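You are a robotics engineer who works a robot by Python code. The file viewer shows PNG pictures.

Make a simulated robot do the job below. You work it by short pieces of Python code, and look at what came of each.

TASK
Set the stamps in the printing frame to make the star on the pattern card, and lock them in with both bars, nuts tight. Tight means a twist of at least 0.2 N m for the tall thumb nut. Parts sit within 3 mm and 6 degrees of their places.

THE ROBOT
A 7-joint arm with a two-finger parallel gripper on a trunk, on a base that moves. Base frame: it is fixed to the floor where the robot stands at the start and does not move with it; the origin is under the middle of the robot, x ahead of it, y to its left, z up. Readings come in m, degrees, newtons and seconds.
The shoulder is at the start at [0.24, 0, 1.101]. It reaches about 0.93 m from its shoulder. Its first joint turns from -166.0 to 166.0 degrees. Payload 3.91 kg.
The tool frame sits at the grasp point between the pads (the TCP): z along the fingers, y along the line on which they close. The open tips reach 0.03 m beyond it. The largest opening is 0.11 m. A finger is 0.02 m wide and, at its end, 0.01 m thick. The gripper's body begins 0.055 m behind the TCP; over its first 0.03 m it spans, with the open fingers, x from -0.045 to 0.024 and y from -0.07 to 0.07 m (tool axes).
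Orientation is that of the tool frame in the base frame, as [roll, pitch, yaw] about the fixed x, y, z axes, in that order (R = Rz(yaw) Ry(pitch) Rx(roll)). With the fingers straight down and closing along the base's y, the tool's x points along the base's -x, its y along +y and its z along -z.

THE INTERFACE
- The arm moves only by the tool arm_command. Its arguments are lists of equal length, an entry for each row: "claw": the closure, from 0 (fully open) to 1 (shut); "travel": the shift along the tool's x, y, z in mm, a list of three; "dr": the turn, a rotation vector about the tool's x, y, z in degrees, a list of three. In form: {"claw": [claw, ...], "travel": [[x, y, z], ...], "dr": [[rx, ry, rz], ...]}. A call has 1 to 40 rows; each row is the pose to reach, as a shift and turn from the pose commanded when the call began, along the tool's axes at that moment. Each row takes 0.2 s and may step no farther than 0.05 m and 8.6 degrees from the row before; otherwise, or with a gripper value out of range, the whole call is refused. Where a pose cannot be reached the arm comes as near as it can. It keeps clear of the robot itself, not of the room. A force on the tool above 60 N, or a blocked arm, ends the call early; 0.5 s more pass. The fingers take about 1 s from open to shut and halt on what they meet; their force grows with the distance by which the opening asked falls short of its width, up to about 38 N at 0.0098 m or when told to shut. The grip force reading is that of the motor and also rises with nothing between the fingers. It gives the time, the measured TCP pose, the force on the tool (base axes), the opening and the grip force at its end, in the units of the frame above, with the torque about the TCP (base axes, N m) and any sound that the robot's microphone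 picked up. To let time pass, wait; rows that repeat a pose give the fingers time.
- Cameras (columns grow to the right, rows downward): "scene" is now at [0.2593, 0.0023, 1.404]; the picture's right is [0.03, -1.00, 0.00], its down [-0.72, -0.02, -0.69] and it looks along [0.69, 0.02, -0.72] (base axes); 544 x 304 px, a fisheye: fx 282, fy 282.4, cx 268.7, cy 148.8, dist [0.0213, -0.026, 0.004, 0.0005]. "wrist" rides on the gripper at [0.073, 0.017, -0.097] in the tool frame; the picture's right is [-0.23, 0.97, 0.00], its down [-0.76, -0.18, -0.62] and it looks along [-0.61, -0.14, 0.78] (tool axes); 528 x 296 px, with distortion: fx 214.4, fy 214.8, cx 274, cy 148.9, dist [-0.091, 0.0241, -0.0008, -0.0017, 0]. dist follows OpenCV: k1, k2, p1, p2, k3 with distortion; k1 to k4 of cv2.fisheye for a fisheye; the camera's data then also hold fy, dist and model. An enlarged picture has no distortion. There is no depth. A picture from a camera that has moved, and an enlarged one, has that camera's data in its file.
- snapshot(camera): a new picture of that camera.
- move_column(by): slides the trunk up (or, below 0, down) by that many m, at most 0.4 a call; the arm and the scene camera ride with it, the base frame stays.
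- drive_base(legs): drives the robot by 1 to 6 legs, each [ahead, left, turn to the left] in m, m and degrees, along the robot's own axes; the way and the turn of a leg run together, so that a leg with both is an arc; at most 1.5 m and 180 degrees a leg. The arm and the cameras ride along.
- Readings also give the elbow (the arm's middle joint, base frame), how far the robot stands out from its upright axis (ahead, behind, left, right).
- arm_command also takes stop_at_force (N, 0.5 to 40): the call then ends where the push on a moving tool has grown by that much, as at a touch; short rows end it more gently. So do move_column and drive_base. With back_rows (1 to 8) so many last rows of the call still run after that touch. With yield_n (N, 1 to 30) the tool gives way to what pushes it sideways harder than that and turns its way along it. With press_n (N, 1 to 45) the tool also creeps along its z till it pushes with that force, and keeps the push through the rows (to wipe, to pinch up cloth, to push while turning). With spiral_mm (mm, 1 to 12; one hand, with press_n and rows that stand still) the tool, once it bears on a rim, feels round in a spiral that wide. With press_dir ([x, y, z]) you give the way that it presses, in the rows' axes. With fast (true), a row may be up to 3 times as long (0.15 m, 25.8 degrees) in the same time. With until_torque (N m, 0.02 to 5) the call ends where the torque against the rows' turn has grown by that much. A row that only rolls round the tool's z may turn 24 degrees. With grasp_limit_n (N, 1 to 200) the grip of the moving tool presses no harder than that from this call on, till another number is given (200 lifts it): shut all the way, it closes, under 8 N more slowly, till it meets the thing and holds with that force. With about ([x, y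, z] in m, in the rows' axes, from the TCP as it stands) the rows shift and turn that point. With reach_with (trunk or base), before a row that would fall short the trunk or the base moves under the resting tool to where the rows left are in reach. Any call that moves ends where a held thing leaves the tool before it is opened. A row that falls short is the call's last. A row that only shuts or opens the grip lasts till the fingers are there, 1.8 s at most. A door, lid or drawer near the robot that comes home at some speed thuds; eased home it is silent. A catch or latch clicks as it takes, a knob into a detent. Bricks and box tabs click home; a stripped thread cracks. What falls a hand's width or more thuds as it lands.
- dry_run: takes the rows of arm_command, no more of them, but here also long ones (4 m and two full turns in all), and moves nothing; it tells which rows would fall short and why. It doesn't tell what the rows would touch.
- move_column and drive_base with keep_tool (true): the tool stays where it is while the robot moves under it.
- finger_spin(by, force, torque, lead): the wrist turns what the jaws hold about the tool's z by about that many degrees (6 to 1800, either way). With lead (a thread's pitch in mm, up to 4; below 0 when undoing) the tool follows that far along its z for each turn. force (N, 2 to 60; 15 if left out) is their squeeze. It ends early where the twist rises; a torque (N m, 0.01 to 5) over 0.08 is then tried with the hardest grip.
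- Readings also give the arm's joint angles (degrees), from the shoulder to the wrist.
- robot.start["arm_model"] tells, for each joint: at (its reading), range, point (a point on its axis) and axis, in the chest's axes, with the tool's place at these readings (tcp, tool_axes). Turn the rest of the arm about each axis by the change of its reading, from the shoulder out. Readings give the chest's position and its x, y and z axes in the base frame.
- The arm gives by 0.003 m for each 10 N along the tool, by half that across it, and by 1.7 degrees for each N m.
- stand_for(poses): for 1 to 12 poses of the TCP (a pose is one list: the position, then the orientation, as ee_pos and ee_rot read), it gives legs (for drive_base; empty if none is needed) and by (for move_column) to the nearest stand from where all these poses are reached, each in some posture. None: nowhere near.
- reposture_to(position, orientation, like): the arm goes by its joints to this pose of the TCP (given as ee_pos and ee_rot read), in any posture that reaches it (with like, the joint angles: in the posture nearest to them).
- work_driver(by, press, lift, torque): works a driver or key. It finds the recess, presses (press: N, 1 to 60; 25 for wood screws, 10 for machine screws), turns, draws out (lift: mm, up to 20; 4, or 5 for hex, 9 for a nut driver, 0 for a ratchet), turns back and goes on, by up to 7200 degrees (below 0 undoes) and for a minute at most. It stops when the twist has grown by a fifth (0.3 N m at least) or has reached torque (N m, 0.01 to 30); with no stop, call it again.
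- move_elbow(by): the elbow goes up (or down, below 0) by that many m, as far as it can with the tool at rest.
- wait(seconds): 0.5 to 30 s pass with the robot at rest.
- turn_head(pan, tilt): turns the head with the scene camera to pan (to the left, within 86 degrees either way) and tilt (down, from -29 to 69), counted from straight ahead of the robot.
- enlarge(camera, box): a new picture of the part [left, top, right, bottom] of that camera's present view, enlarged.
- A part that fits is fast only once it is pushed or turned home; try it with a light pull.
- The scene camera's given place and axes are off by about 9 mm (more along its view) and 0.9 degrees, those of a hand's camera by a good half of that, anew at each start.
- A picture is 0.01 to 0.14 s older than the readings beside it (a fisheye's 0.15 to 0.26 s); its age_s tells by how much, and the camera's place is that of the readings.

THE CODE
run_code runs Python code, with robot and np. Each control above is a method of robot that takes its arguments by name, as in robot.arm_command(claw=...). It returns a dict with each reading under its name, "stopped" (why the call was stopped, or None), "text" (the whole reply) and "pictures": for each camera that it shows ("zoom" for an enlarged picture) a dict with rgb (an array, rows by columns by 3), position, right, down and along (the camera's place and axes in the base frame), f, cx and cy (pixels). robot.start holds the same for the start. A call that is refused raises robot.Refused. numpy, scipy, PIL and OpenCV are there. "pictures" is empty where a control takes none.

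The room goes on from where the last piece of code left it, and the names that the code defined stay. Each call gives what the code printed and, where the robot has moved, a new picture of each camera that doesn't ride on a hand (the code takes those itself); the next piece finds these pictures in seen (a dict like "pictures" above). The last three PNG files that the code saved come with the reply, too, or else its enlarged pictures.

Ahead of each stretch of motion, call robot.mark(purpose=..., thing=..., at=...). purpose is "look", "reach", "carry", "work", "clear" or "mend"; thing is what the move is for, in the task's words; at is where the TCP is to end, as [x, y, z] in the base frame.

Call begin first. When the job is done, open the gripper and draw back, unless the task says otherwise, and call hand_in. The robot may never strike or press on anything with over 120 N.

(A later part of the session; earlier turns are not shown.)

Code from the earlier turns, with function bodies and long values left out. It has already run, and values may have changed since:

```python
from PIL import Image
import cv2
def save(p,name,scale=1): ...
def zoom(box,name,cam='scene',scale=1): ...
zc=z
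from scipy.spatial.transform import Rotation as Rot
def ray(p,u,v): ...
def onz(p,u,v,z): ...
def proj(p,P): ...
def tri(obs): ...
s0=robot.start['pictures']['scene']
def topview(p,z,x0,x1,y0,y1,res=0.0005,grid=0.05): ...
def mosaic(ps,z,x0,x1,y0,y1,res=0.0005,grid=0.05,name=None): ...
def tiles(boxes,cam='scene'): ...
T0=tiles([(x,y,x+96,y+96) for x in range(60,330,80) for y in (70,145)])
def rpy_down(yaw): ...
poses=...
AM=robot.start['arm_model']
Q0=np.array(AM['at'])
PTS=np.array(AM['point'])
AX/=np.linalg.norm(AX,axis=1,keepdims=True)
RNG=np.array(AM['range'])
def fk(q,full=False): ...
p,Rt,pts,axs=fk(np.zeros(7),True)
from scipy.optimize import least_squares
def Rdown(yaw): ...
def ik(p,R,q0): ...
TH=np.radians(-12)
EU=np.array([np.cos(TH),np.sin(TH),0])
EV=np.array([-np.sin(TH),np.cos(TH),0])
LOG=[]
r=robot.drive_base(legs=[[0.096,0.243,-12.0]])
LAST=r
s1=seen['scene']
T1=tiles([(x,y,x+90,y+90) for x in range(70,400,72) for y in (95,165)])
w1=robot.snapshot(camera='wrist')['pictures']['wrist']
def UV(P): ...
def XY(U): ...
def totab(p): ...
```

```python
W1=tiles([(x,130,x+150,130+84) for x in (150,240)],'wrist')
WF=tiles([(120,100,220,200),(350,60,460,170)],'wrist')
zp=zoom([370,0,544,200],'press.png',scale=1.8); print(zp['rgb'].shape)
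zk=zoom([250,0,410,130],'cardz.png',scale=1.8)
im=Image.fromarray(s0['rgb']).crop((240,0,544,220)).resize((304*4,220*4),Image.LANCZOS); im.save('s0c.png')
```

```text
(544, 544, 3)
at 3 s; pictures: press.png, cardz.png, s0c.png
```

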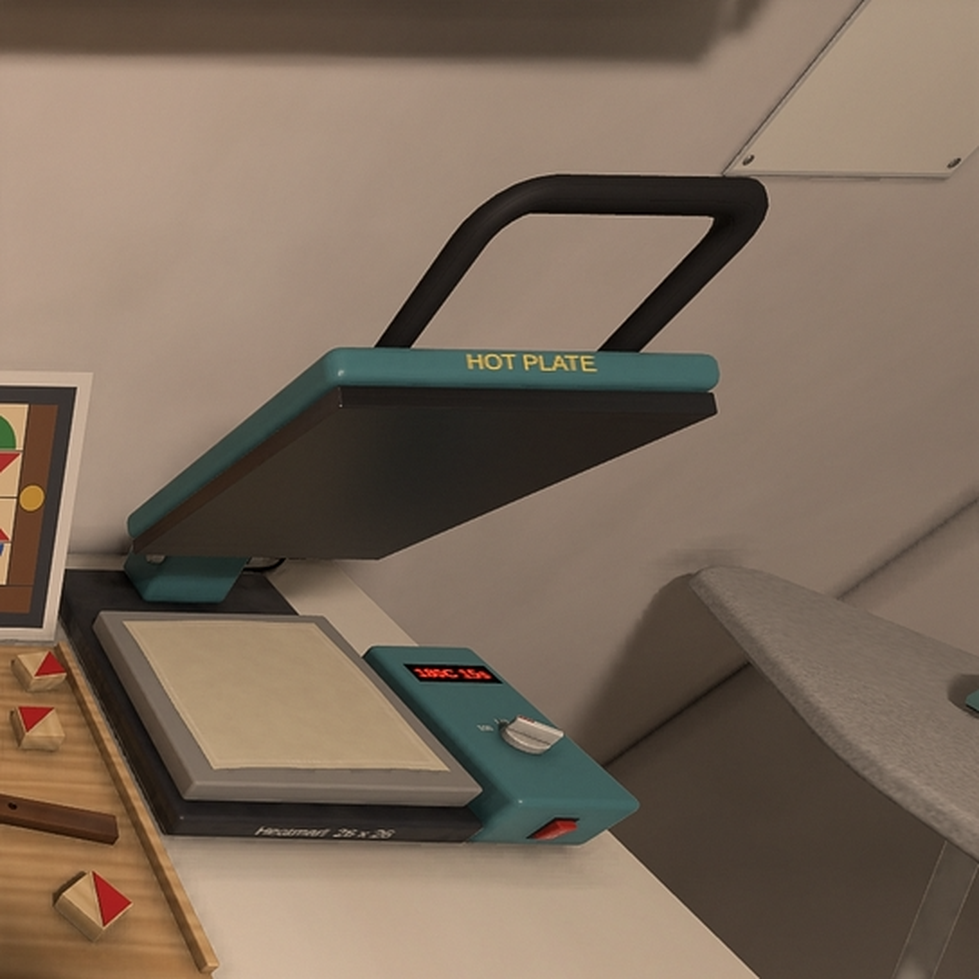

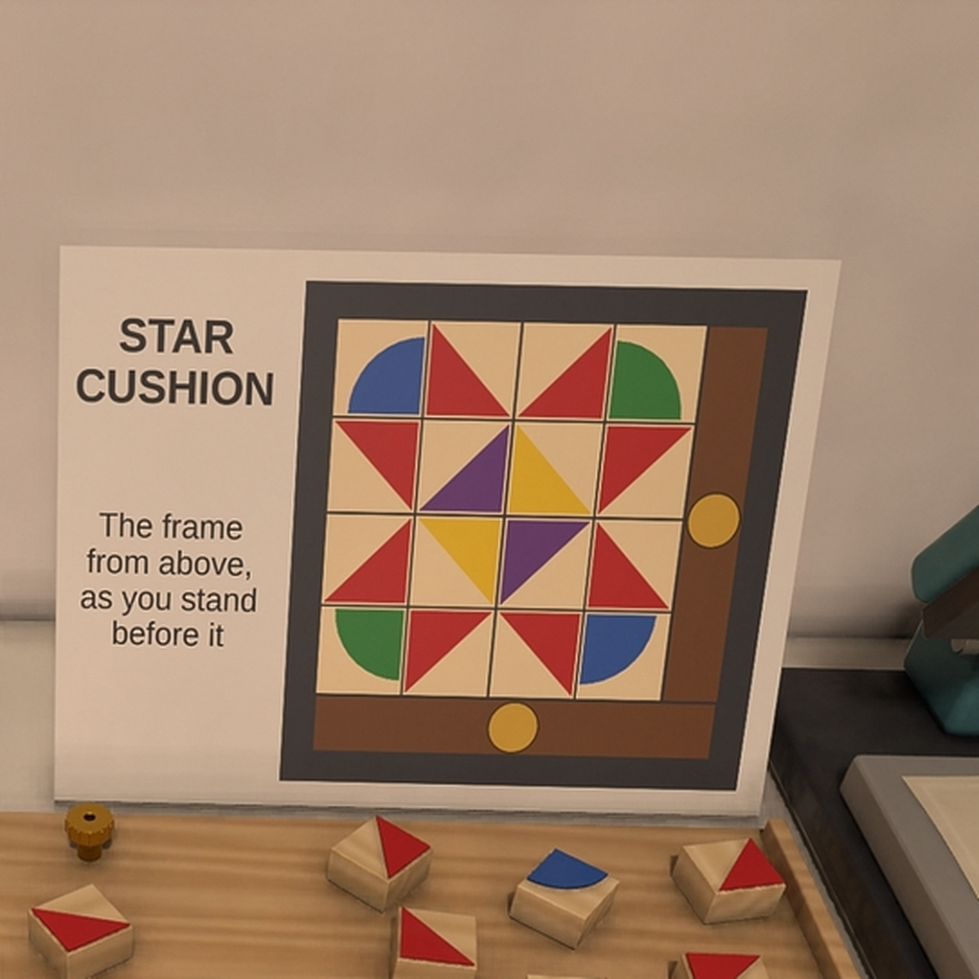

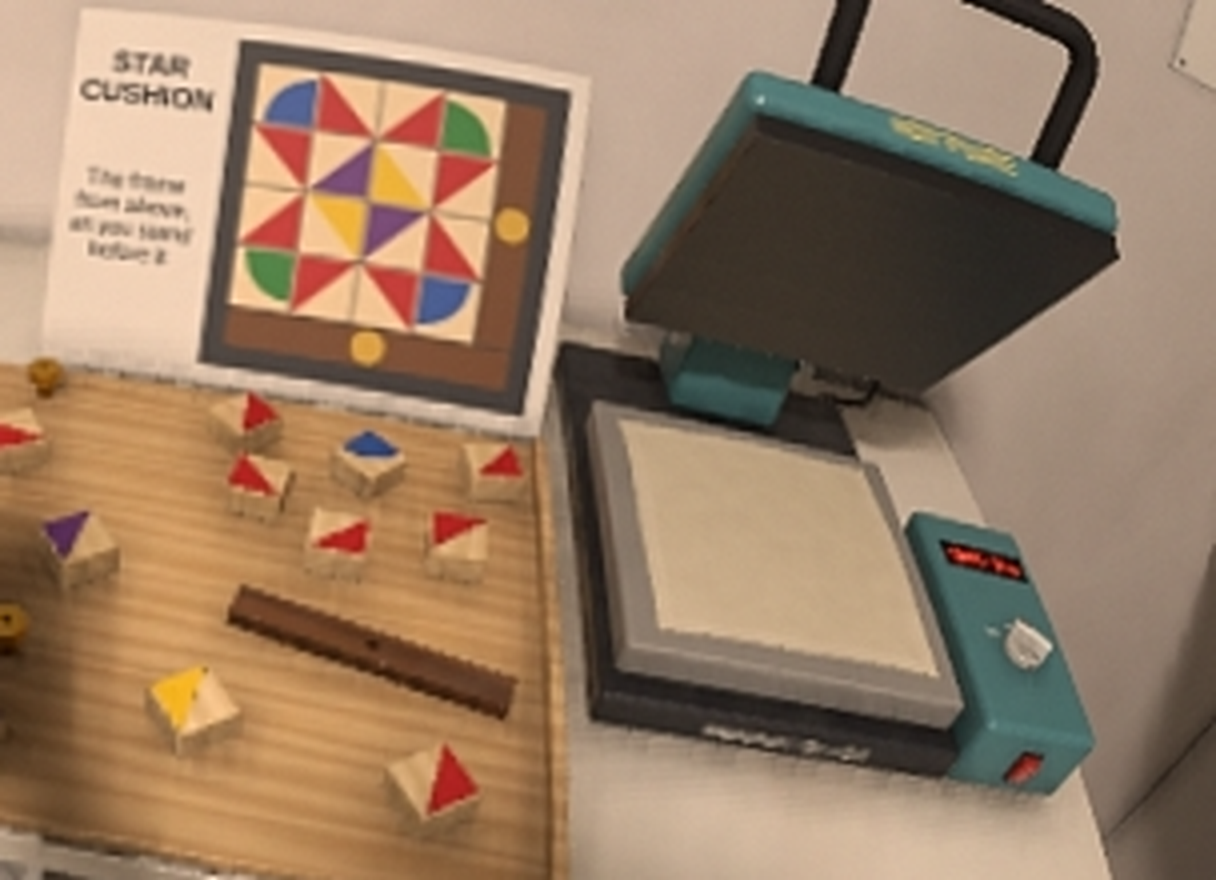

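```python
def S0(a): return (s0,240+a[0]/4-0.5,a[1]/4-0.5)
for nm,a,p,b in [('lid FL',(757,117),zp,(340,388)),('lid BL',(626,318),zp,(133,553)),('platen FL',(616,668),zp,(185,800)),('platen BL',(592,402),zp,(100,612)),
  ('card TL',(80,9),zk,(61,246)),('card TR',(590,78),zk,(841,260)),('card BL',(42,360),zk,(55,800)),('card BR',(537,436),zk,(762,816)),('handle',(1080,30),zp,(748,195))]:
    X,e=tri([S0(a),(p,b[0]/1.8,b[1]/1.8)]); print(nm,UV(X),np.round(e,4))
for nm,a,b in [('inner TL',(199,189),(338,320)),('outer TR',(917,197),(808,290)),('outer BR',(740,959),(736,790)),('outer BL',(54,862),(280,780))]:
    X,e=tri([(zc,a[0]/1.8,a[1]/1.8),(zk,b[0]/1.8,b[1]/1.8)]); print(nm,UV(X),np.round(e,4))
```

```text
lid FL [ 0.8462 -0.1513  1.2214] [0.0006 0.0006]
lid BL [ 0.9877 -0.1491  1.0029] [0.0015 0.0015]
platen FL [ 0.7347 -0.146   0.9016] [0.0016 0.0016]
platen BL [ 0.9872 -0.1429  0.9254] [0.0011 0.0011]
card TL [1.1454 0.3003 1.1321] [0.0011 0.0011]
card TR [ 1.1499 -0.1131  1.1279] [0.001 0.001]
card BL [1.0108 0.3026 0.8667] [0.0012 0.0012]
card BR [ 0.9963 -0.1102  0.877 ] [0.0017 0.0017]
handle [ 0.8742 -0.3471  1.3272] [0.0019 0.0019]
inner TL [1.1475 0.149  1.0948] [0.0009 0.0009]
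outer TR [ 1.1579 -0.1046  1.1092] [0.0006 0.0006]
outer BR [ 1.0226 -0.1029  0.8739] [0.0006 0.0006]
outer BL [1.0189 0.1686 0.8781] [0.0008 0.0008]
at 3 s; pictures: none, as the robot has not moved
```

```python
RT=np.array([EU,EV,[0,0,1.]])   # base -> table
def Rtab(psi): return RT@Rdown(psi-12)
def pose(r=None):
    r=r or LAST
    return UV(np.array(r['ee_pos'])), RT@Rot.from_euler('xyz',r['ee_rot'],degrees=True).as_matrix()
PSI=[0.0]
def cur_psi(R=None):
    if R is None: R=pose()[1]
    a=np.degrees(np.arctan2(-R[1,0],-R[0,0])); return a+360*np.round((PSI[0]-a)/360)
CLAW=[0.0]
def claw_of(gap): return float(np.clip(1-gap/0.11,0,1))
def rows_from(P,Rs,C):
    p0,R0=pose()
    tr=[(R0.T@(p-p0)*1000).round(3).tolist() for p in P]
    dr=[Rot.from_matrix(R0.T@R).as_rotvec(degrees=True).round(3).tolist() for R in Rs]
    return dict(claw=[float(c) for c in C],travel=tr,dr=dr)
def plan(way,psi=None,gap=None,rad=0.04,vmax=0.045,acc=0.014,wmax=8.0,turn=(0.0,1.0),cl=(0.0,0.7),hold=0,Rend=None,endv=0.004):
    """polyline through way (table axes) with rounded corners; yaw and opening change on the way"""
    p0,R0=pose(); ps0=cur_psi(R0); ps1=ps0 if psi is None else psi
    W=[p0]+[np.array(w,float) for w in way]
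    pts=[W[0]]
    for i in range(1,len(W)-1):
        a,b,c=W[i-1],W[i],W[i+1]; la,lc=np.linalg.norm(b-a),np.linalg.norm(c-b)
        rr=rad[i-1] if np.ndim(rad) else rad
        A=b+(a-b)/la*min(rr,la*(0.5 if i>1 else 0.9)); C=b+(c-b)/lc*min(rr,lc*(0.5 if i<len(W)-2 else 0.9))
        for t in np.linspace(0,1,15): pts.append((1-t)**2*A+2*t*(1-t)*b+t*t*C)
    pts.append(W[-1]); pts=np.array(pts)
    s=np.r_[0,np.cumsum(np.linalg.norm(np.diff(pts,axis=0),axis=1))]; L=max(s[-1],1e-6)
    n=600; f=np.linspace(0,1,n); D=np.stack([np.interp(f*L,s,pts[:,k]) for k in range(3)],-1)
    def ramp(a,b):
        x=np.clip((f-a)/(b-a),0,1); return 0.75*x+0.25*(3*x*x-2*x**3)
    g=ramp(*turn); Y=ps0+(ps1-ps0)*g
    ds=L/(n-1); dy=np.abs(np.gradient(Y))+1e-9
    v=np.minimum(vmax,wmax*ds/dy)
    v=np.minimum(v,np.sqrt(0.006**2+2*acc*f*L)); v=np.minimum(v,np.sqrt(endv**2+2*acc*0.8*(1-f)*L))
    t=np.r_[0,np.cumsum(ds/(0.5*(v[1:]+v[:-1])))]; N=max(int(np.ceil(t[-1])),1)
    ff=np.interp(np.arange(1,N+1)*t[-1]/N,t,f)
    P=np.stack([np.interp(ff,f,D[:,k]) for k in range(3)],-1); Yr=np.interp(ff,f,Y)
    e0=Rot.from_matrix(Rtab(ps0).T@R0).as_rotvec(); e1=np.zeros(3) if Rend is None else Rot.from_matrix(Rtab(ps1).T@Rend).as_rotvec()
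    Rs=[Rtab(y)@Rot.from_rotvec(e0*(1-x)+e1*x).as_matrix() for y,x in zip(Yr,ff)]
    c1=CLAW[0] if gap is None else claw_of(gap)
    C=CLAW[0]+(c1-CLAW[0])*np.clip((ff-cl[0])/(cl[1]-cl[0]),0,1)
    P=list(P)+[P[-1]]*hold; Rs=Rs+[Rs[-1]]*hold; C=list(C)+[C[-1]]*hold
    return dict(P=P,Rs=Rs,C=C,psi=ps1)
def show(r):
    p,R=pose(r); tilt=np.degrees(R[:2,2])
    print('t',r['clock'],'uvz',p,'psi %.2f'%cur_psi(R),'tilt',tilt.round(2),'F',UV(np.array(r['ft_force'])).round(1),'T',r['wrist_torque'],'gap',r['finger_gap'],'grip',r['grip_force'],'q',r['joint angles'],'elb',UV(np.array(r['elbow'])).round(3),'stop:',r['stopped'])
    known=set(robot.start.keys())
    for l in r['text'].split('\n'):
        if l.split(':')[0] not in known: print('   >>',l)
def run(pl,**kw):
    global LAST
    r=robot.arm_command(**rows_from(pl['P'],pl['Rs'],pl['C']),**kw); LAST=r; LOG.append({k:v for k,v in r.items() if k!='pictures'})
    CLAW[0]=pl['C'][-1]
    if r['stopped'] is None: PSI[0]=pl['psi']
    show(r); return r
def dry(pl): print(len(pl['P']),'rows:',robot.dry_run(**rows_from(pl['P'],pl['Rs'],pl['C']))['text'])
def mark(purpose,thing,U): robot.mark(purpose=purpose,thing=thing,at=XY(np.array(U,float)).round(4).tolist())
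print(pose(),cur_psi())
pl=plan([[0.63,0.50,1.09],[0.90,0.03,1.02]],psi=-43,gap=0.062,rad=0.25); dry(pl)
```

```text
(array([0.3389, 0.5542, 1.1561]), array([[-1.    , -0.0052, -0.    ],
       [-0.0052,  1.    ,  0.    ],
       [ 0.    ,  0.    , -1.    ]])) 0.3000000000000073
22 rows: every row is in reach
at 3 s; pictures: scene
```

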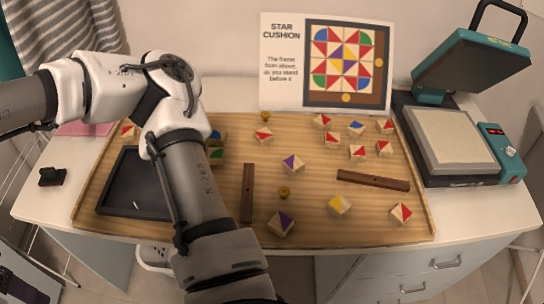

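```python
mark('reach','blue stamp',[0.90,0.03,1.02])
r=run(pl)
w2=robot.snapshot(camera='wrist')['pictures']['wrist']; save(w2,'w.png',2); r2=r
```

```text
t 7.5 uvz [0.8999 0.0281 1.0196] psi -43.10 tilt [-0.15  0.14] F [0.6 0.2 0.1] T [-0.01, 0.01, -0.04] gap 0.0624 grip 0.1 q [54.2, 99.6, -84.1, 65.5, -83.4, 99.4, -124.3] elb [ 0.544 -0.015  1.163] stop: None
   >> joints allow a turn about the tool's z of: [300.0, -40.0]
at 7 s; pictures: scene, w.png
```

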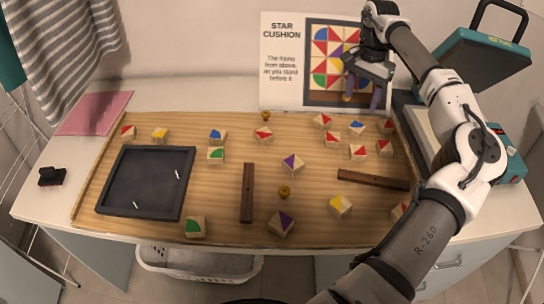

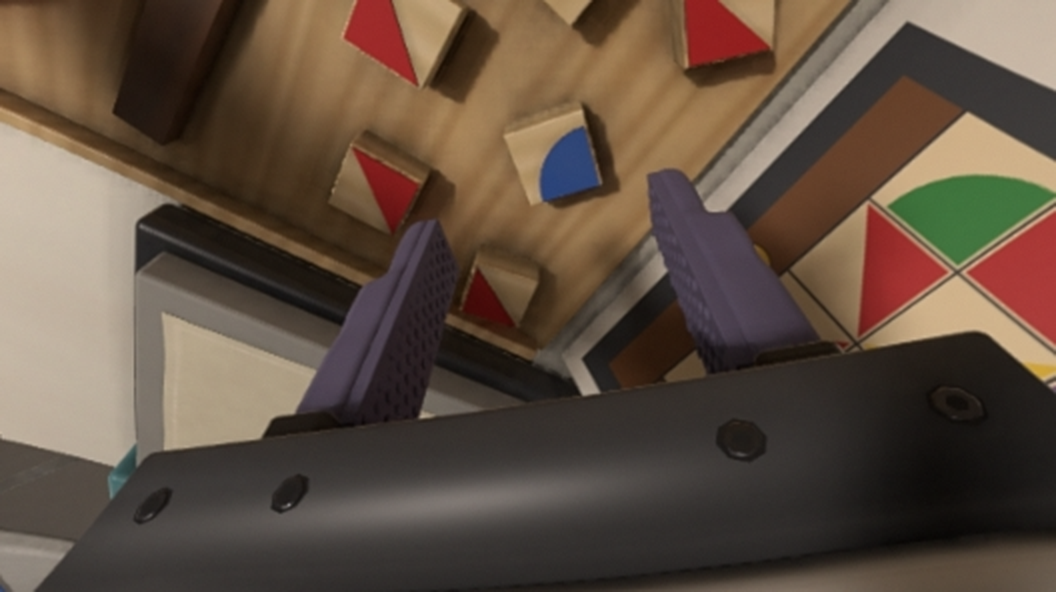

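```python
s2=seen['scene']
T2=tiles([(x,y,x+90,y+90) for x in range(80,400,60) for y in (100,160)])
W2=tiles([(150,0,260,62),(235,40,325,105),(150,55,240,125),(215,115,295,175),(315,0,405,50)],'wrist')
WF2=tiles([(170,100,258,150),(305,75,393,125)],'wrist')
_=mosaic([totab(p) for p in [s2]+T2],0.909,0.52,1.0,-0.14,0.74,res=0.0006,name='top2.png')
zfr=zoom([90,130,200,240],'frame.png',scale=2)
im=np.vstack([np.hstack([W2[1]['rgb'],W2[2]['rgb']]),np.hstack([WF2[0]['rgb'],WF2[1]['rgb']])]); Image.fromarray(im).resize((1584,888),Image.LANCZOS).save('w.png')
print([(p['f'],p['rgb'].shape) for p in W2+T2[:2]])
```

```text
[(906.8, (296, 528, 3)), (937.2, (296, 528, 3)), (861.0, (296, 528, 3)), (1052.9, (296, 528, 3)), (1089.0, (296, 528, 3)), (1260.2, (544, 544, 3)), (1165.4, (544, 544, 3))]
at 7 s; pictures: top2.png, frame.png, w.png
```

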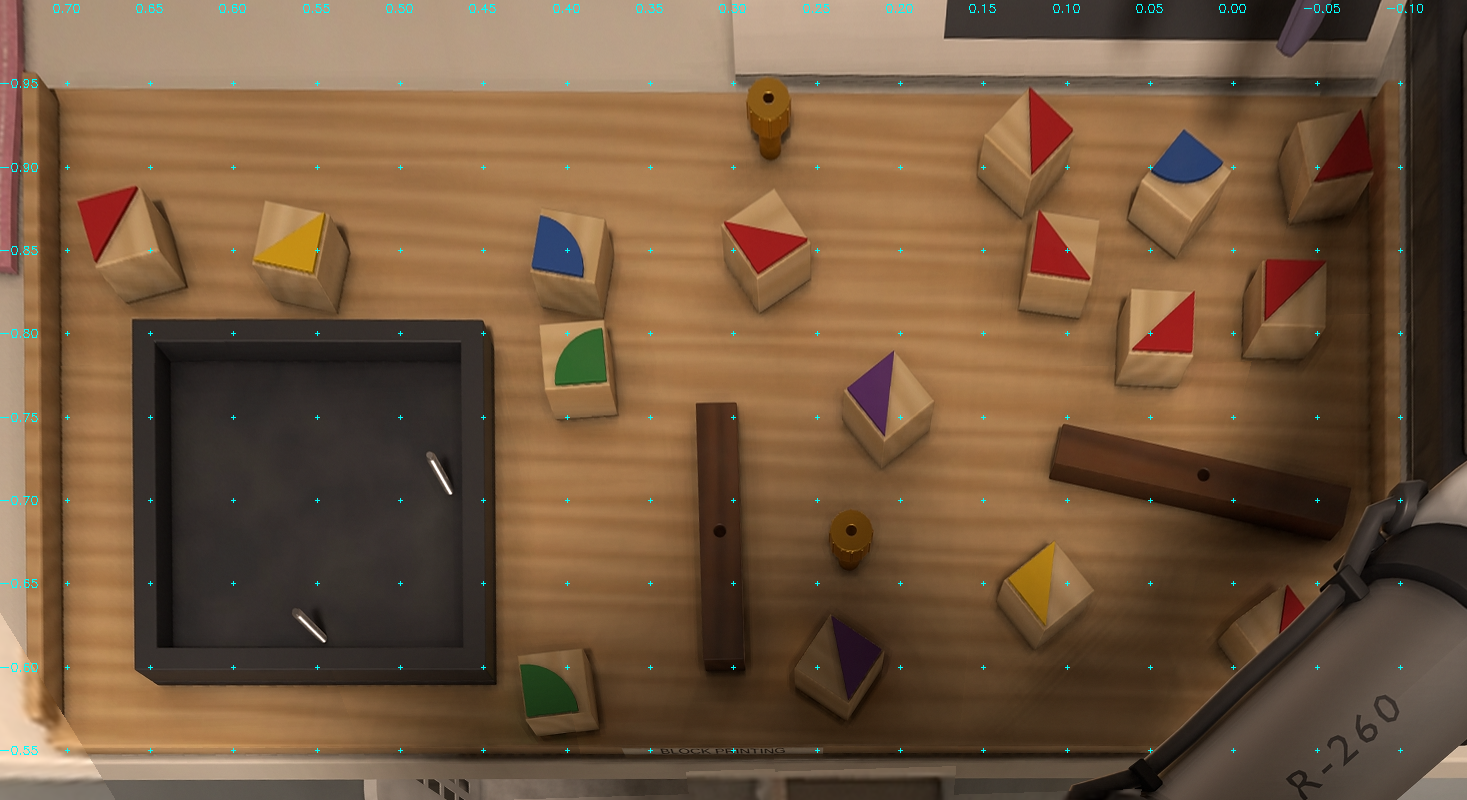

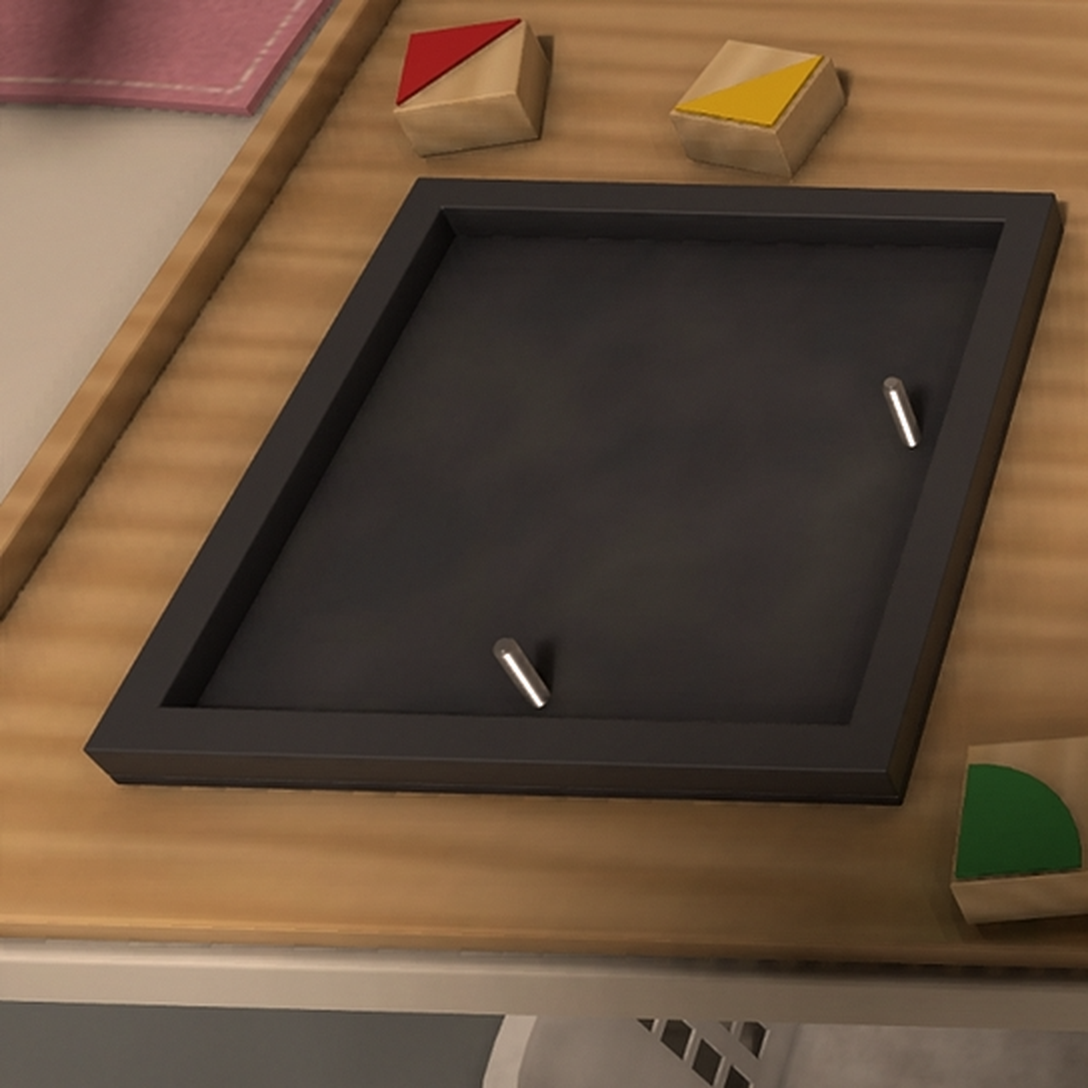

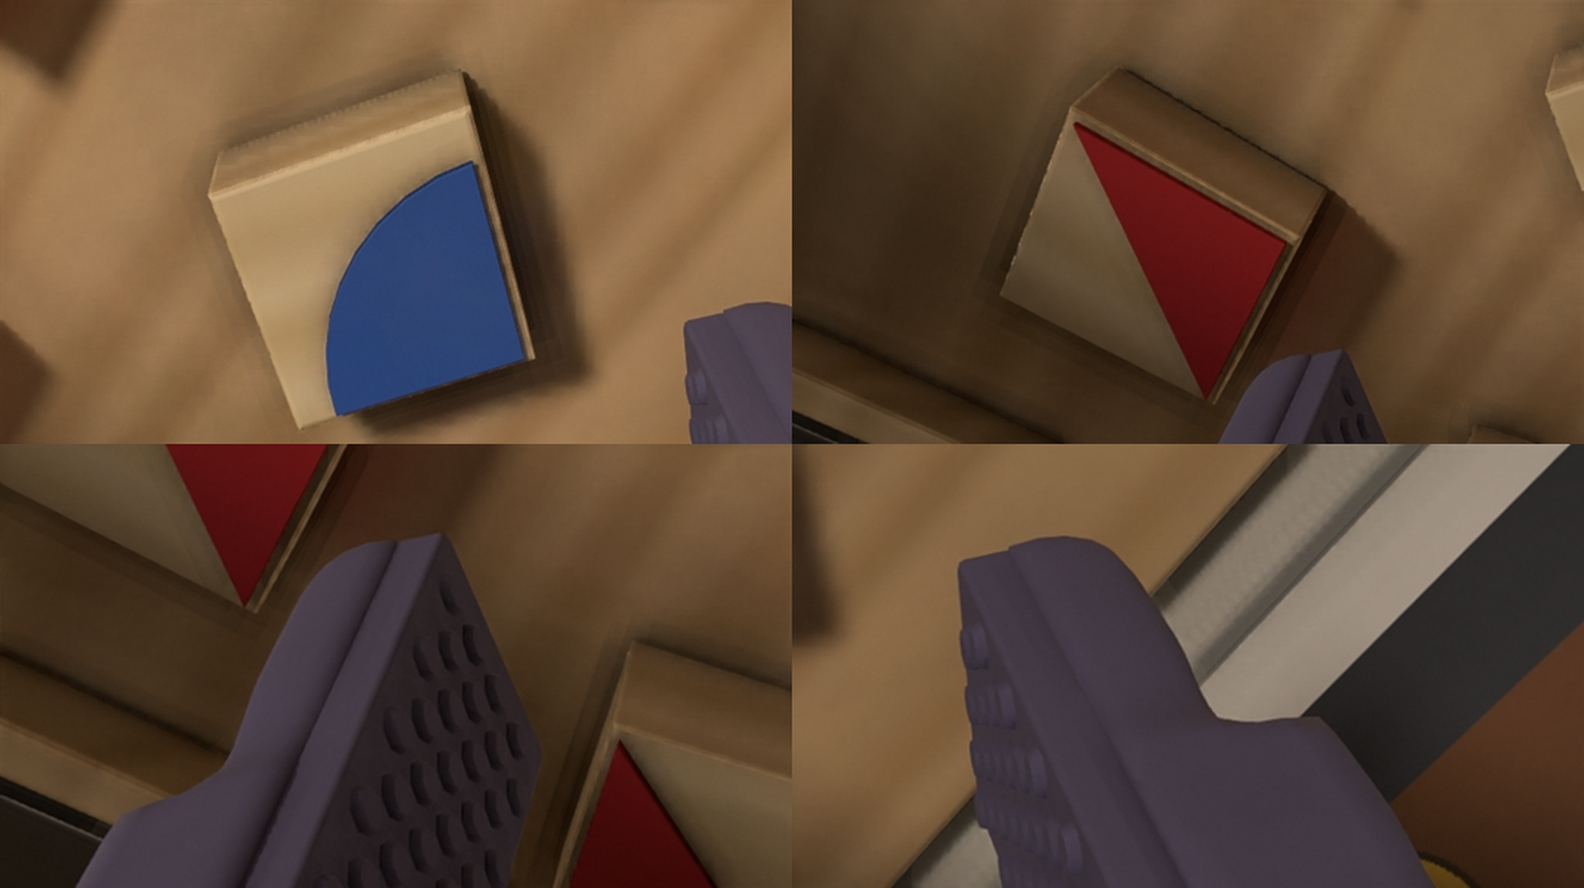

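```python
CH=dict(R=(0,1,0.45),B=(2,0,0.05),G=(1,0,0.2),P=(2,1,0.03),Y=(1,2,0.56))
def px2uv(c,r): return 1.0-r*0.0006,0.74-c*0.0006
init=dict(R1=('R',116,225,63),Y1=('Y',289,238,-146),B1=('B',568,246,128),G1=('G',575,353,-130),G2=('G',555,684,140),R2=('R',765,231,166),P1=('P',889,393,82),P2=('P',840,658,-78),
 Y2=('Y',1050,585,82),R3=('R',1030,131,-88),R4=('R',1064,245,126),R5=('R',1163,321,-135),R6=('R',1296,290,45),R7=('R',1337,146,-125),B2=('B',1184,169,2),R8=('R',1280,628,-82))
ST={k:dict(col=v[0],u=px2uv(v[1],v[2])[0],v=px2uv(v[1],v[2])[1],a=float(v[3])) for k,v in init.items()}
SH=dict(z=0.909,h=0.018,Rq=0.031,t=0.0012)
CAL=dict(scene=np.zeros(6),wrist=np.zeros(6))
def camT(p,cam,d=None,e=None):
    """camera in table axes with the mount correction"""
    d=CAL[cam] if d is None else d
    q=dict(p); M=RT@np.stack([p['right'],p['down'],p['along']],1)
    U_,_,V_=np.linalg.svd(M); M=U_@V_
    pos=RT@p['position']+M@d[3:]; M=M@Rot.from_rotvec(d[:3]).as_matrix()
    if e is not None: pos=pos+e[3:]; M=Rot.from_rotvec(e[:3]).as_matrix()@M
    q['position']=pos; q['right'],q['down'],q['along']=M.T
    return q
def sdrel(col,x,y,h,Rq):
    # local axes: key corner at (+h,+h)
    if col in 'RPY': return np.maximum(np.maximum(x-h,y-h),-(x+y)/np.sqrt(2)+SH.get('d',0.0))
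    return np.maximum(np.maximum(x-h,y-h),np.hypot(x-h,y-h)-Rq)
def loc(P,u,v,a):
    c,s=np.cos(np.radians(a-45)),np.sin(np.radians(a-45)); dx,dy=P[:,0]-u,P[:,1]-v
    return c*dx+s*dy,-s*dx+c*dy
def sil(col,o,d,u,v,a,z,h,Rq,t):
    A=o+d*((z-o[2])/d[:,2])[:,None]; B=o+d*((z-t-o[2])/d[:,2])[:,None]
    return np.minimum(sdrel(col,*loc(A,u,v,a),h,Rq),sdrel(col,*loc(B,u,v,a),h,Rq))
def contour(q,col,u,v,z,half=0.04,res=0.00015,n=90,minarea=150e-6):
    im,m=topview(q,z,u-half,u+half,v-half,v+half,res)
    if m.mean()<0.1: return None
    f=cv2.GaussianBlur(im.astype(np.float32),(0,0),1.0); i,j,th=CH[col]
    sc=(f[...,i]-f[...,j])/(f[...,i]+f[...,j]+4)
    mk=(sc>th)&m
    if col=='P': mk&=(f[...,0]>f[...,1]*1.25)&(f[...,2]<f[...,0]*1.25)&((f[...,2]-f[...,1])/(f[...,2]+f[...,1]+4)>0.17)
    if col=='Y': mk&=(f[...,0]<f[...,1]*1.65)
    if col=='R': mk&=(f[...,2]<f[...,0]*0.45)&(f[...,2]>f[...,1]*0.7)
    if col=='B': mk&=(f[...,1]>f[...,0]*1.15)
    mk=cv2.morphologyEx(mk.astype(np.uint8),cv2.MORPH_OPEN,np.ones((5,5),np.uint8))
    nl,lab,stt,cen=cv2.connectedComponentsWithStats(mk)
    c=[(np.hypot(*(cen[k]-im.shape[0]/2)),k) for k in range(1,nl) if stt[k,4]*res*res>minarea]
    if not c or min(c)[0]*res>0.022: return None
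    mk=(lab==min(c)[1]).astype(np.uint8)
    ci=np.median(f[cv2.erode(mk,np.ones((9,9)))>0],0); ring=(cv2.dilate(mk,np.ones((17,17)))>0)&(cv2.dilate(mk,np.ones((9,9)))==0)&m
    co=np.median(f[ring],0); mid=(ci+co)/2; th2=(mid[i]-mid[j])/(mid[i]+mid[j]+4)
    mk=((sc>th2)&(cv2.dilate(mk,np.ones((9,9)))>0)&m).astype(np.uint8)
    cs=max(cv2.findContours(mk,cv2.RETR_EXTERNAL,cv2.CHAIN_APPROX_NONE)[0],key=len)[:,0,:]
    ok=cv2.erode(m.astype(np.uint8),np.ones((9,9)),borderValue=0)[cs[:,1],cs[:,0]]>0
    frac=ok.mean(); cs=cs[ok]
    if len(cs)<100: return None
    cs=cs[np.linspace(0,len(cs)-1,n).astype(int)]
    P=np.stack([u+half-cs[:,1]*res,v+half-cs[:,0]*res,np.full(len(cs),z)],-1)
    return proj(q,P),frac,mk.sum()*res*res
def fit1(q,col,px,u,v,a,z):
    d=ray(q,px[:,0],px[:,1]); o=q['position']
    F=lambda x:sil(col,o,d,x[0]*1e-3,x[1]*1e-3,x[2],z,SH['h'],SH['Rq'],SH['t'])*1e3
    s=least_squares(F,[u*1e3,v*1e3,a],loss='soft_l1',f_scale=1.0); s=least_squares(F,s.x,loss='cauchy',f_scale=0.25)
    return s.x[0]*1e-3,s.x[1]*1e-3,s.x[2],np.median(np.abs(s.fun)),(np.abs(s.fun)<0.6).mean()
def observe(ps,cam,names=None,z=None,verbose=True):
    out={}
    for k in names or ST:
        s=ST[k]; zz=z or s.get('z',SH['z']); best=None
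        for p in ps:
            q=camT(p,cam); c=proj(q,[s['u'],s['v'],zz])[0]; h,w=p['rgb'].shape[:2]
            if not(-20<c[0]<w+20 and -20<c[1]<h+20): continue
            o=contour(q,s['col'],s['u'],s['v'],zz)
            if o is None: continue
            f=fit1(q,s['col'],o[0],s['u'],s['v'],s['a'],zz)
            score=o[1]*f[4]+p['f']*1e-4
            if f[4]>0.5 and (best is None or score>best['score']): best=dict(p=p,cam=cam,px=o[0],fit=f,score=score,area=o[2],name=k)
        if best:
            out[k]=best
            if verbose: print(k,np.array(best['fit']),'area %.0f'%(best['area']*1e6))
    return out
O2=observe(T2,'scene')
for k,o in O2.items(): ST[k].update(u=o['fit'][0],v=o['fit'][1],a=o['fit'][2])
print('wrist'); OW2=observe(W2+[w2],'wrist')
```

```text
R1 [ 0.8664  0.6712 60.6941  0.1903  1.    ] area 707
Y1 [   0.8587    0.5669 -147.054     0.1322    1.    ] area 746
B1 [  0.855    0.4007 124.981    0.17     1.    ] area 782
G1 [   0.7889    0.396  -130.1738    0.1528    1.    ] area 784
G2 [  0.5907   0.4087 142.1538   0.1515   1.    ] area 766
R2 [  0.8621   0.2806 168.8079   0.0514   1.    ] area 720
P1 [ 0.7647  0.2066 83.8537  0.0446  1.    ] area 678
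P2 [  0.6058   0.2363 -78.6869   0.0369   1.    ] area 675
Y2 [ 0.6504  0.1102 83.6705  0.0701  1.    ] area 675
R3 [  0.9222   0.1216 -88.47     0.0513   1.    ] area 693
R4 [  0.8537   0.1013 127.0084   0.0635   1.    ] area 705
R5 [   0.8086    0.0422 -137.2893    0.0867    1.    ] area 684
R6 [ 0.8262 -0.0375 43.8696  0.1039  0.9889] area 681
R7 [   0.9133   -0.0623 -122.987     0.2002    0.7444] area 649
B2 [0.8977 0.0269 6.6668 0.1558 0.7556] area 778
R8 [  0.6242  -0.0285 -98.051    0.0545   0.7556] area 200
wrist
R3 [  0.9284   0.1232 -87.3994   0.1284   1.    ] area 630
R5 [   0.8157    0.041  -136.3271    0.0986    1.    ] area 577
R6 [ 0.8349 -0.0395 44.6798  0.1025  1.    ] area 692
R7 [   0.9242   -0.0643 -122.4084    0.1508    1.    ] area 706
B2 [0.9055 0.0273 7.0121 0.0378 1.    ] area 769
at 7 s; pictures: none, as the robot has not moved
```

```python
O2.pop('R8')
print('T1'); O1=observe(T1,'scene'); print('T0'); O0=observe(T0,'scene'); print('W1'); OW1=observe(W1,'wrist')
ST['R8'].update(u=O1['R8']['fit'][0],v=O1['R8']['fit'][1],a=O1['R8']['fit'][2])
def bright(a,g=0.6): return (255*(a/255.)**g).astype(np.uint8)
im=np.vstack([np.hstack([WF[0]['rgb'],WF[1]['rgb']]),np.hstack([WF2[0]['rgb'],WF2[1]['rgb']])]); im=cv2.resize(bright(im),None,fx=1.5,fy=1.5,interpolation=cv2.INTER_CUBIC)
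def toolpts(p,r,pts):
    p0,R0=pose(r); return proj(camT(p,'wrist'),p0+np.array(pts)@R0.T)
r1=LOG and None
r1=dict(ee_pos=[0.4467,0.4716,1.1561],ee_rot=[180.0,0.0,168.3],finger_gap=0.11)
for (p,r,ox,oy,sg) in [(WF[0],r1,0,0,-1),(WF[1],r1,528,0,1),(WF2[0],r2,0,296,-1),(WF2[1],r2,528,296,1)]:
    g=r['finger_gap']/2*sg
    uv=toolpts(p,r,[[0.01,g,0.0],[0.01,g,0.03],[-0.01,g,0.03],[-0.01,g,0]])
    cv2.polylines(im,[((uv+[ox,oy])*1.5).astype(np.int32)],False,(0,255,0),1)
Image.fromarray(im).save('f.png')
```

```text
T1
R1 [ 0.866   0.671  61.3849  0.2577  0.9222] area 694
B1 [  0.8548   0.401  125.3986   0.1978   0.9   ] area 770
G1 [   0.7887    0.3961 -129.9588    0.1612    1.    ] area 782
R2 [  0.8619   0.281  168.8976   0.0428   0.9889] area 715
P1 [ 0.7648  0.207  83.8891  0.0491  1.    ] area 675
P2 [  0.6058   0.2364 -78.6873   0.0489   1.    ] area 672
Y2 [ 0.6506  0.1105 83.7529  0.0594  1.    ] area 673
R3 [  0.9219   0.1224 -88.4054   0.0848   1.    ] area 685
R4 [  0.8538   0.102  127.0547   0.0696   1.    ] area 695
R5 [   0.8088    0.043  -137.2748    0.1035    1.    ] area 683
R6 [ 0.8261 -0.0368 43.7769  0.1763  1.    ] area 671
R7 [   0.9138   -0.0618 -123.0383    0.1081    0.9889] area 678
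B2 [0.8975 0.0277 6.5232 0.1792 0.7444] area 775
R8 [  0.6248  -0.0279 -98.2613   0.1094   1.    ] area 675
T0
B1 [  0.8556   0.398  126.2946   0.1453   0.5778] area 364
G2 [  0.591    0.4053 142.1568   0.0981   0.6333] area 376
R2 [  0.8623   0.2768 168.7954   0.1039   0.9889] area 706
P1 [ 0.7649  0.2023 83.8931  0.0871  1.    ] area 685
P2 [  0.6054   0.2317 -78.7609   0.0476   1.    ] area 687
Y2 [ 0.6501  0.1049 83.5661  0.1012  1.    ] area 692
R3 [  0.922    0.117  -88.4398   0.1361   0.9889] area 677
R4 [  0.8537   0.0966 126.9974   0.0828   1.    ] area 694
R5 [   0.8082    0.0367 -137.4039    0.117     1.    ] area 687
R6 [ 0.8254 -0.0433 43.7697  0.1233  1.    ] area 687
R7 [   0.9129   -0.0682 -123.1695    0.1414    0.9444] area 679
B2 [0.8972 0.0214 6.5006 0.1714 0.7444] area 780
R8 [  0.6237  -0.0345 -98.2931   0.0521   1.    ] area 672
W1
G2 [  0.5784   0.404  142.1518   0.194    0.7333] area 768
at 7 s; pictures: f.png
```

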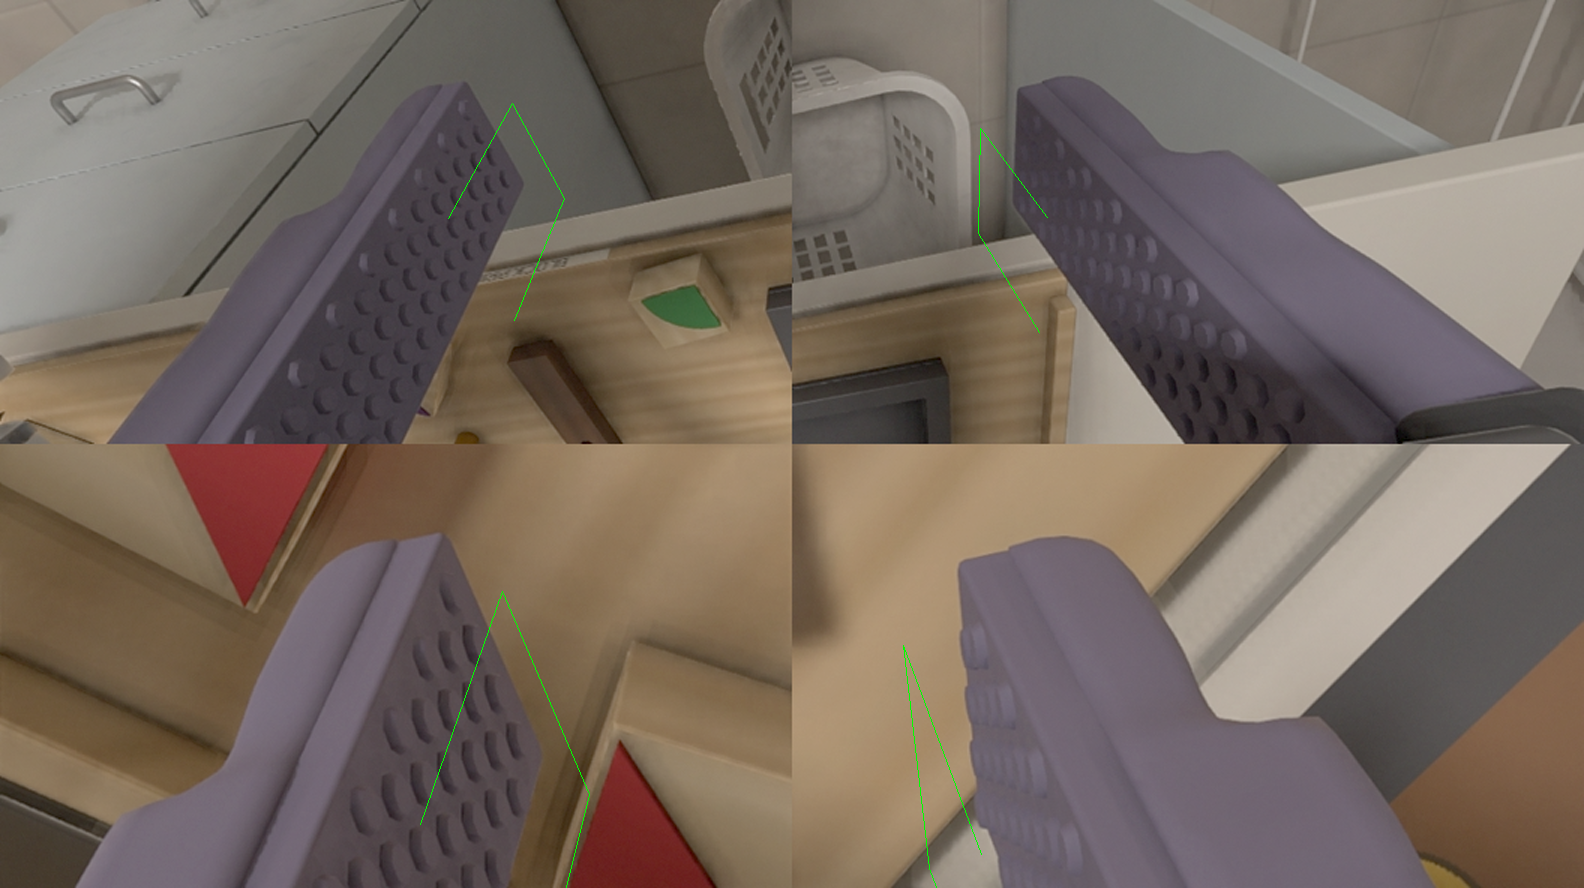

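```python
def fo(p,r,ox,oy,sx,sy,c): return dict(p=p,r=r,sx=sx,sy=sy,px=((c[0]+0.5)/1.5-0.5-ox,(c[1]+0.5)/1.5-0.5-oy))
FO=[fo(WF[0],r1,0,0,1,-1,(465,81)),fo(WF[0],r1,0,0,-1,-1,(524,182)),fo(WF[1],r1,528,0,1,1,(1017,88)),fo(WF[1],r1,528,0,-1,1,(1013,204)),
    fo(WF2[0],r2,0,296,1,-1,(443,532)),fo(WF2[0],r2,0,296,-1,-1,(543,757)),fo(WF2[1],r2,528,296,1,1,(958,561)),fo(WF2[1],r2,528,296,-1,1,(975,815))]
VIEWS={}
def addview(name,O,tag=''):
    VIEWS[name]=[dict(o,obj=o['name']+tag) for o in O.values() if o['fit'][4]>0.7]
for k in ('B1','G2'): O0.pop(k,None)
addview('s0',O0); addview('s1',O1); addview('s2',O2); addview('w1',OW1); addview('w2',OW2)
OBJ={k:dict(s,lev='z') for k,s in ST.items()}
SH.update(zf=0.913,fw=0.01,fe=0.0005,d=0.0)
VE={}
from scipy.sparse import lil_matrix
def camrays(o):
    if 'cr' not in o:
        p=o['p']; d=ray(p,o['px'][:,0],o['px'][:,1]); o['cr']=d@np.linalg.inv(np.stack([p['right'],p['down'],p['along']],0))
    return o['cr']
def BA(sp=0.0003,sr=0.0006,wf=1.0,verbose=True,nfev=25):
    objs=sorted({o['obj'] for V in VIEWS.values() for o in V}); vs=list(VIEWS); shk=['z','zf','h','Rq','t','d','fw','fe']
    x0=np.r_[CAL['scene'],CAL['wrist'],[SH[k] for k in shk],np.ravel([[OBJ[k]['u'],OBJ[k]['v'],np.radians(OBJ[k]['a'])*0.02] for k in objs]),np.ravel([VE.get(v,np.zeros(6)) for v in vs])]*1e3
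    io=12+len(shk); iv=io+3*len(objs)
    def F(x,S=None):
        x=x*1e-3; cal=dict(scene=x[:6],wrist=x[6:12]); sh=dict(zip(shk,x[12:io])); SH['d']=sh['d']; R=[]; n=0
        def add(r,cols):
            nonlocal n
            r=np.atleast_1d(r); R.append(r)
            if S is not None: S.append((n,n+len(r),cols))
            n+=len(r)
        for j,v in enumerate(vs):
            e=x[iv+6*j:iv+6*j+6]; ec=list(range(iv+6*j,iv+6*j+6)); q=None
            for o in VIEWS[v]:
                if q is None: q=camT(o['p'],o['cam'],cal[o['cam']],e); M=np.stack([q['right'],q['down'],q['along']],0)
                i=io+3*objs.index(o['obj']); ob=OBJ[o['obj']]
                r=sil(ob['col'],q['position'],camrays(o)@M,x[i],x[i+1],np.degrees(x[i+2]/0.02),sh[ob['lev']],sh['h'],sh['Rq'],sh['t'])/0.0003
                add(np.arcsinh(r)*0.6,list(range(io))+[i,i+1,i+2]+ec)
            add(np.r_[e[:3]/sr,e[3:]/sp],ec)
        for f in FO:
            p0,R0=pose(f['r']); P=p0+R0@np.array([f['sx']*sh['fw'],f['sy']*(f['r']['finger_gap']/2+sh['fe']),0.03])
            add(wf*(proj(camT(f['p'],'wrist',cal['wrist']),P)[0]-f['px'])/(f['p']['f']*0.0004/0.15),list(range(io)))
        add(np.r_[x[:3]/0.012,x[3:6]/0.007,x[6:9]/0.007,x[9:12]/0.004,(sh['zf']-0.913)/0.01,(sh['t']-0.0012)/0.0005,(sh['fw']-0.01)/0.001,(sh['fe']-0.0005)/0.001,sh['d']/0.0005],list(range(io)))
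        return np.concatenate(R)
    S=[]; r0=F(x0,S); J=lil_matrix((len(r0),len(x0)),dtype=int)
    for a,b,c in S: J[a:b,c]=1
    from scipy.optimize._numdiff import approx_derivative,group_columns
    J=J.tocsc(); g=group_columns(J); x=x0.copy(); c=(r0**2).sum(); lam=1e-4
    for it in range(nfev):
        r=F(x); Jm=approx_derivative(F,x,method='2-point',abs_step=1e-3,f0=r,sparsity=(J,g)); H=(Jm.T@Jm).toarray(); gr=Jm.T@r
        for _ in range(8):
            dx=-np.linalg.solve(H+lam*np.eye(len(x)),gr); cn=(F(x+dx)**2).sum()
            if cn<c: break
            lam=lam*10+1e-2
        if cn>=c: break
        x=x+dx; lam/=10; done=c-cn<0.02; c=cn
        if done: break
    sd=np.sqrt(np.diag(np.linalg.inv(H))); r=F(x); x=x*1e-3
    CAL['scene']=x[:6]; CAL['wrist']=x[6:12]; SH.update(dict(zip(shk,x[12:io])))
    for j,k in enumerate(objs): OBJ[k].update(u=x[io+3*j],v=x[io+3*j+1],a=np.degrees(x[io+3*j+2]/0.02))
    for j,v in enumerate(vs): VE[v]=x[iv+6*j:iv+6*j+6]
    if verbose:
        print('cost',c,'n',len(r),'it',it); print('scene',(x[:6]*1e3).round(2),sd[:6].round(2)); print('wrist',(x[6:12]*1e3).round(2),sd[6:12].round(2))
        print({k:(round(SH[k]*1e3,2),round(s,2)) for k,s in zip(shk,sd[12:io])})
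        for v in vs[-8:]: print(v,(VE[v]*1e3).round(2))
        print('finger res',r[-17-2*len(FO):-17].round(1))
import time; t=time.time(); BA(nfev=60); print(time.time()-t)
for k in ST: print(k,np.array([OBJ[k][c] for c in 'uva']))
```

```text
cost 310.07720142187304 n 4203 it 10
scene [ -4.06  -2.15 -17.03   7.27  -0.45   1.8 ] [0.69 1.08 0.82 0.83 0.82 1.3 ]
wrist [-1.28  2.96 -2.3   0.26  2.07 13.87] [1.56 1.9  1.6  0.33 0.3  1.1 ]
{'z': (np.float64(897.61), np.float64(1.07)), 'zf': (np.float64(913.0), np.float64(10.0)), 'h': (np.float64(18.46), np.float64(0.36)), 'Rq': (np.float64(31.07), np.float64(0.07)), 't': (np.float64(0.93), np.float64(0.05)), 'd': (np.float64(0.17), np.float64(0.5)), 'fw': (np.float64(9.8), np.float64(0.16)), 'fe': (np.float64(0.89), np.float64(0.38))}
s0 [-0.38  0.08  0.25  0.24  0.31 -0.1 ]
s1 [ 0.15 -0.2  -0.51 -0.49 -0.02  0.3 ]
s2 [ 0.29  0.35  0.4   0.27 -0.18 -0.11]
w1 [-0.12 -0.39  0.04  0.04  0.03  0.2 ]
w2 [ 0.27  0.23  0.02  0.01 -0.06 -0.2 ]
finger res [ 1.3 -1.1  1.2  0.3  1.1  0.2  0.5  0.5 -1.1  0.2 -1.4 -0.1 -1.3  0.5
 -0.3 -0.7]
4.370729446411133
R1 [ 0.8643  0.6691 61.5185]
Y1 [   0.8596    0.5653 -145.8412]
B1 [  0.86     0.3971 125.8012]
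G1 [   0.7935    0.3925 -129.0333]
G2 [  0.5928   0.4021 143.0668]
R2 [  0.8703   0.2763 170.1804]
P1 [ 0.7731  0.1994 84.7403]
P2 [  0.6111   0.2276 -77.8577]
Y2 [ 0.6591  0.0993 84.5701]
R3 [  0.935    0.1155 -87.5295]
R4 [  0.8662   0.0934 128.129 ]
R5 [   0.8218    0.0323 -136.2171]
R6 [ 0.8413 -0.0493 44.8654]
R7 [   0.9316   -0.0735 -122.1648]
B2 [0.9117 0.0184 7.3203]
R8 [  0.6357  -0.0432 -97.3914]
at 7 s; pictures: none, as the robot has not moved
```

```python
for k in ST: ST[k].update({c:OBJ[k][c] for c in 'uva'})
def around(U,half,cam='scene',ref=None):
    ref=ref or robot.snapshot(camera=cam)['pictures'][cam]
    c=proj(camT(ref,cam),U)[0]; h,w=ref['rgb'].shape[:2]; hy=half*(1 if cam=='scene' else 0.56)
    b=[max(0,c[0]-half),max(0,c[1]-hy),min(w,c[0]+half),min(h,c[1]+hy)]
    return robot.enlarge(camera=cam,box=[int(round(x)) for x in b])['pictures']['zoom']
FC=[around(U,14,ref=s2) for U in ([0.795,0.645,0.89],[0.795,0.46,0.89],[0.605,0.645,0.89],[0.605,0.455,0.89],[0.715,0.47,0.89],[0.625,0.545,0.89])]
im=np.vstack([np.hstack([p['rgb'] for p in FC[:3]]),np.hstack([p['rgb'] for p in FC[3:]])]); Image.fromarray(bright(im,0.55)).save('f.png')
SC=[around([ST[k]['u'],ST[k]['v'],0.89],18,ref=s2) for k in ('P1','Y2')]+[around([0.68,0.222,0.89],14,ref=s2)]
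SC+=[around(U,20,ref=s2) for U in ([0.72,0.09,0.885],[0.61,0.30,0.885],[0.92,0.275,0.89])]
im=np.vstack([np.hstack([p['rgb'] for p in SC[:3]]),np.hstack([p['rgb'] for p in SC[3:]])]); Image.fromarray(bright(im,0.8)).save('g.png')
```

```text
at 7 s; pictures: f.png, g.png
```

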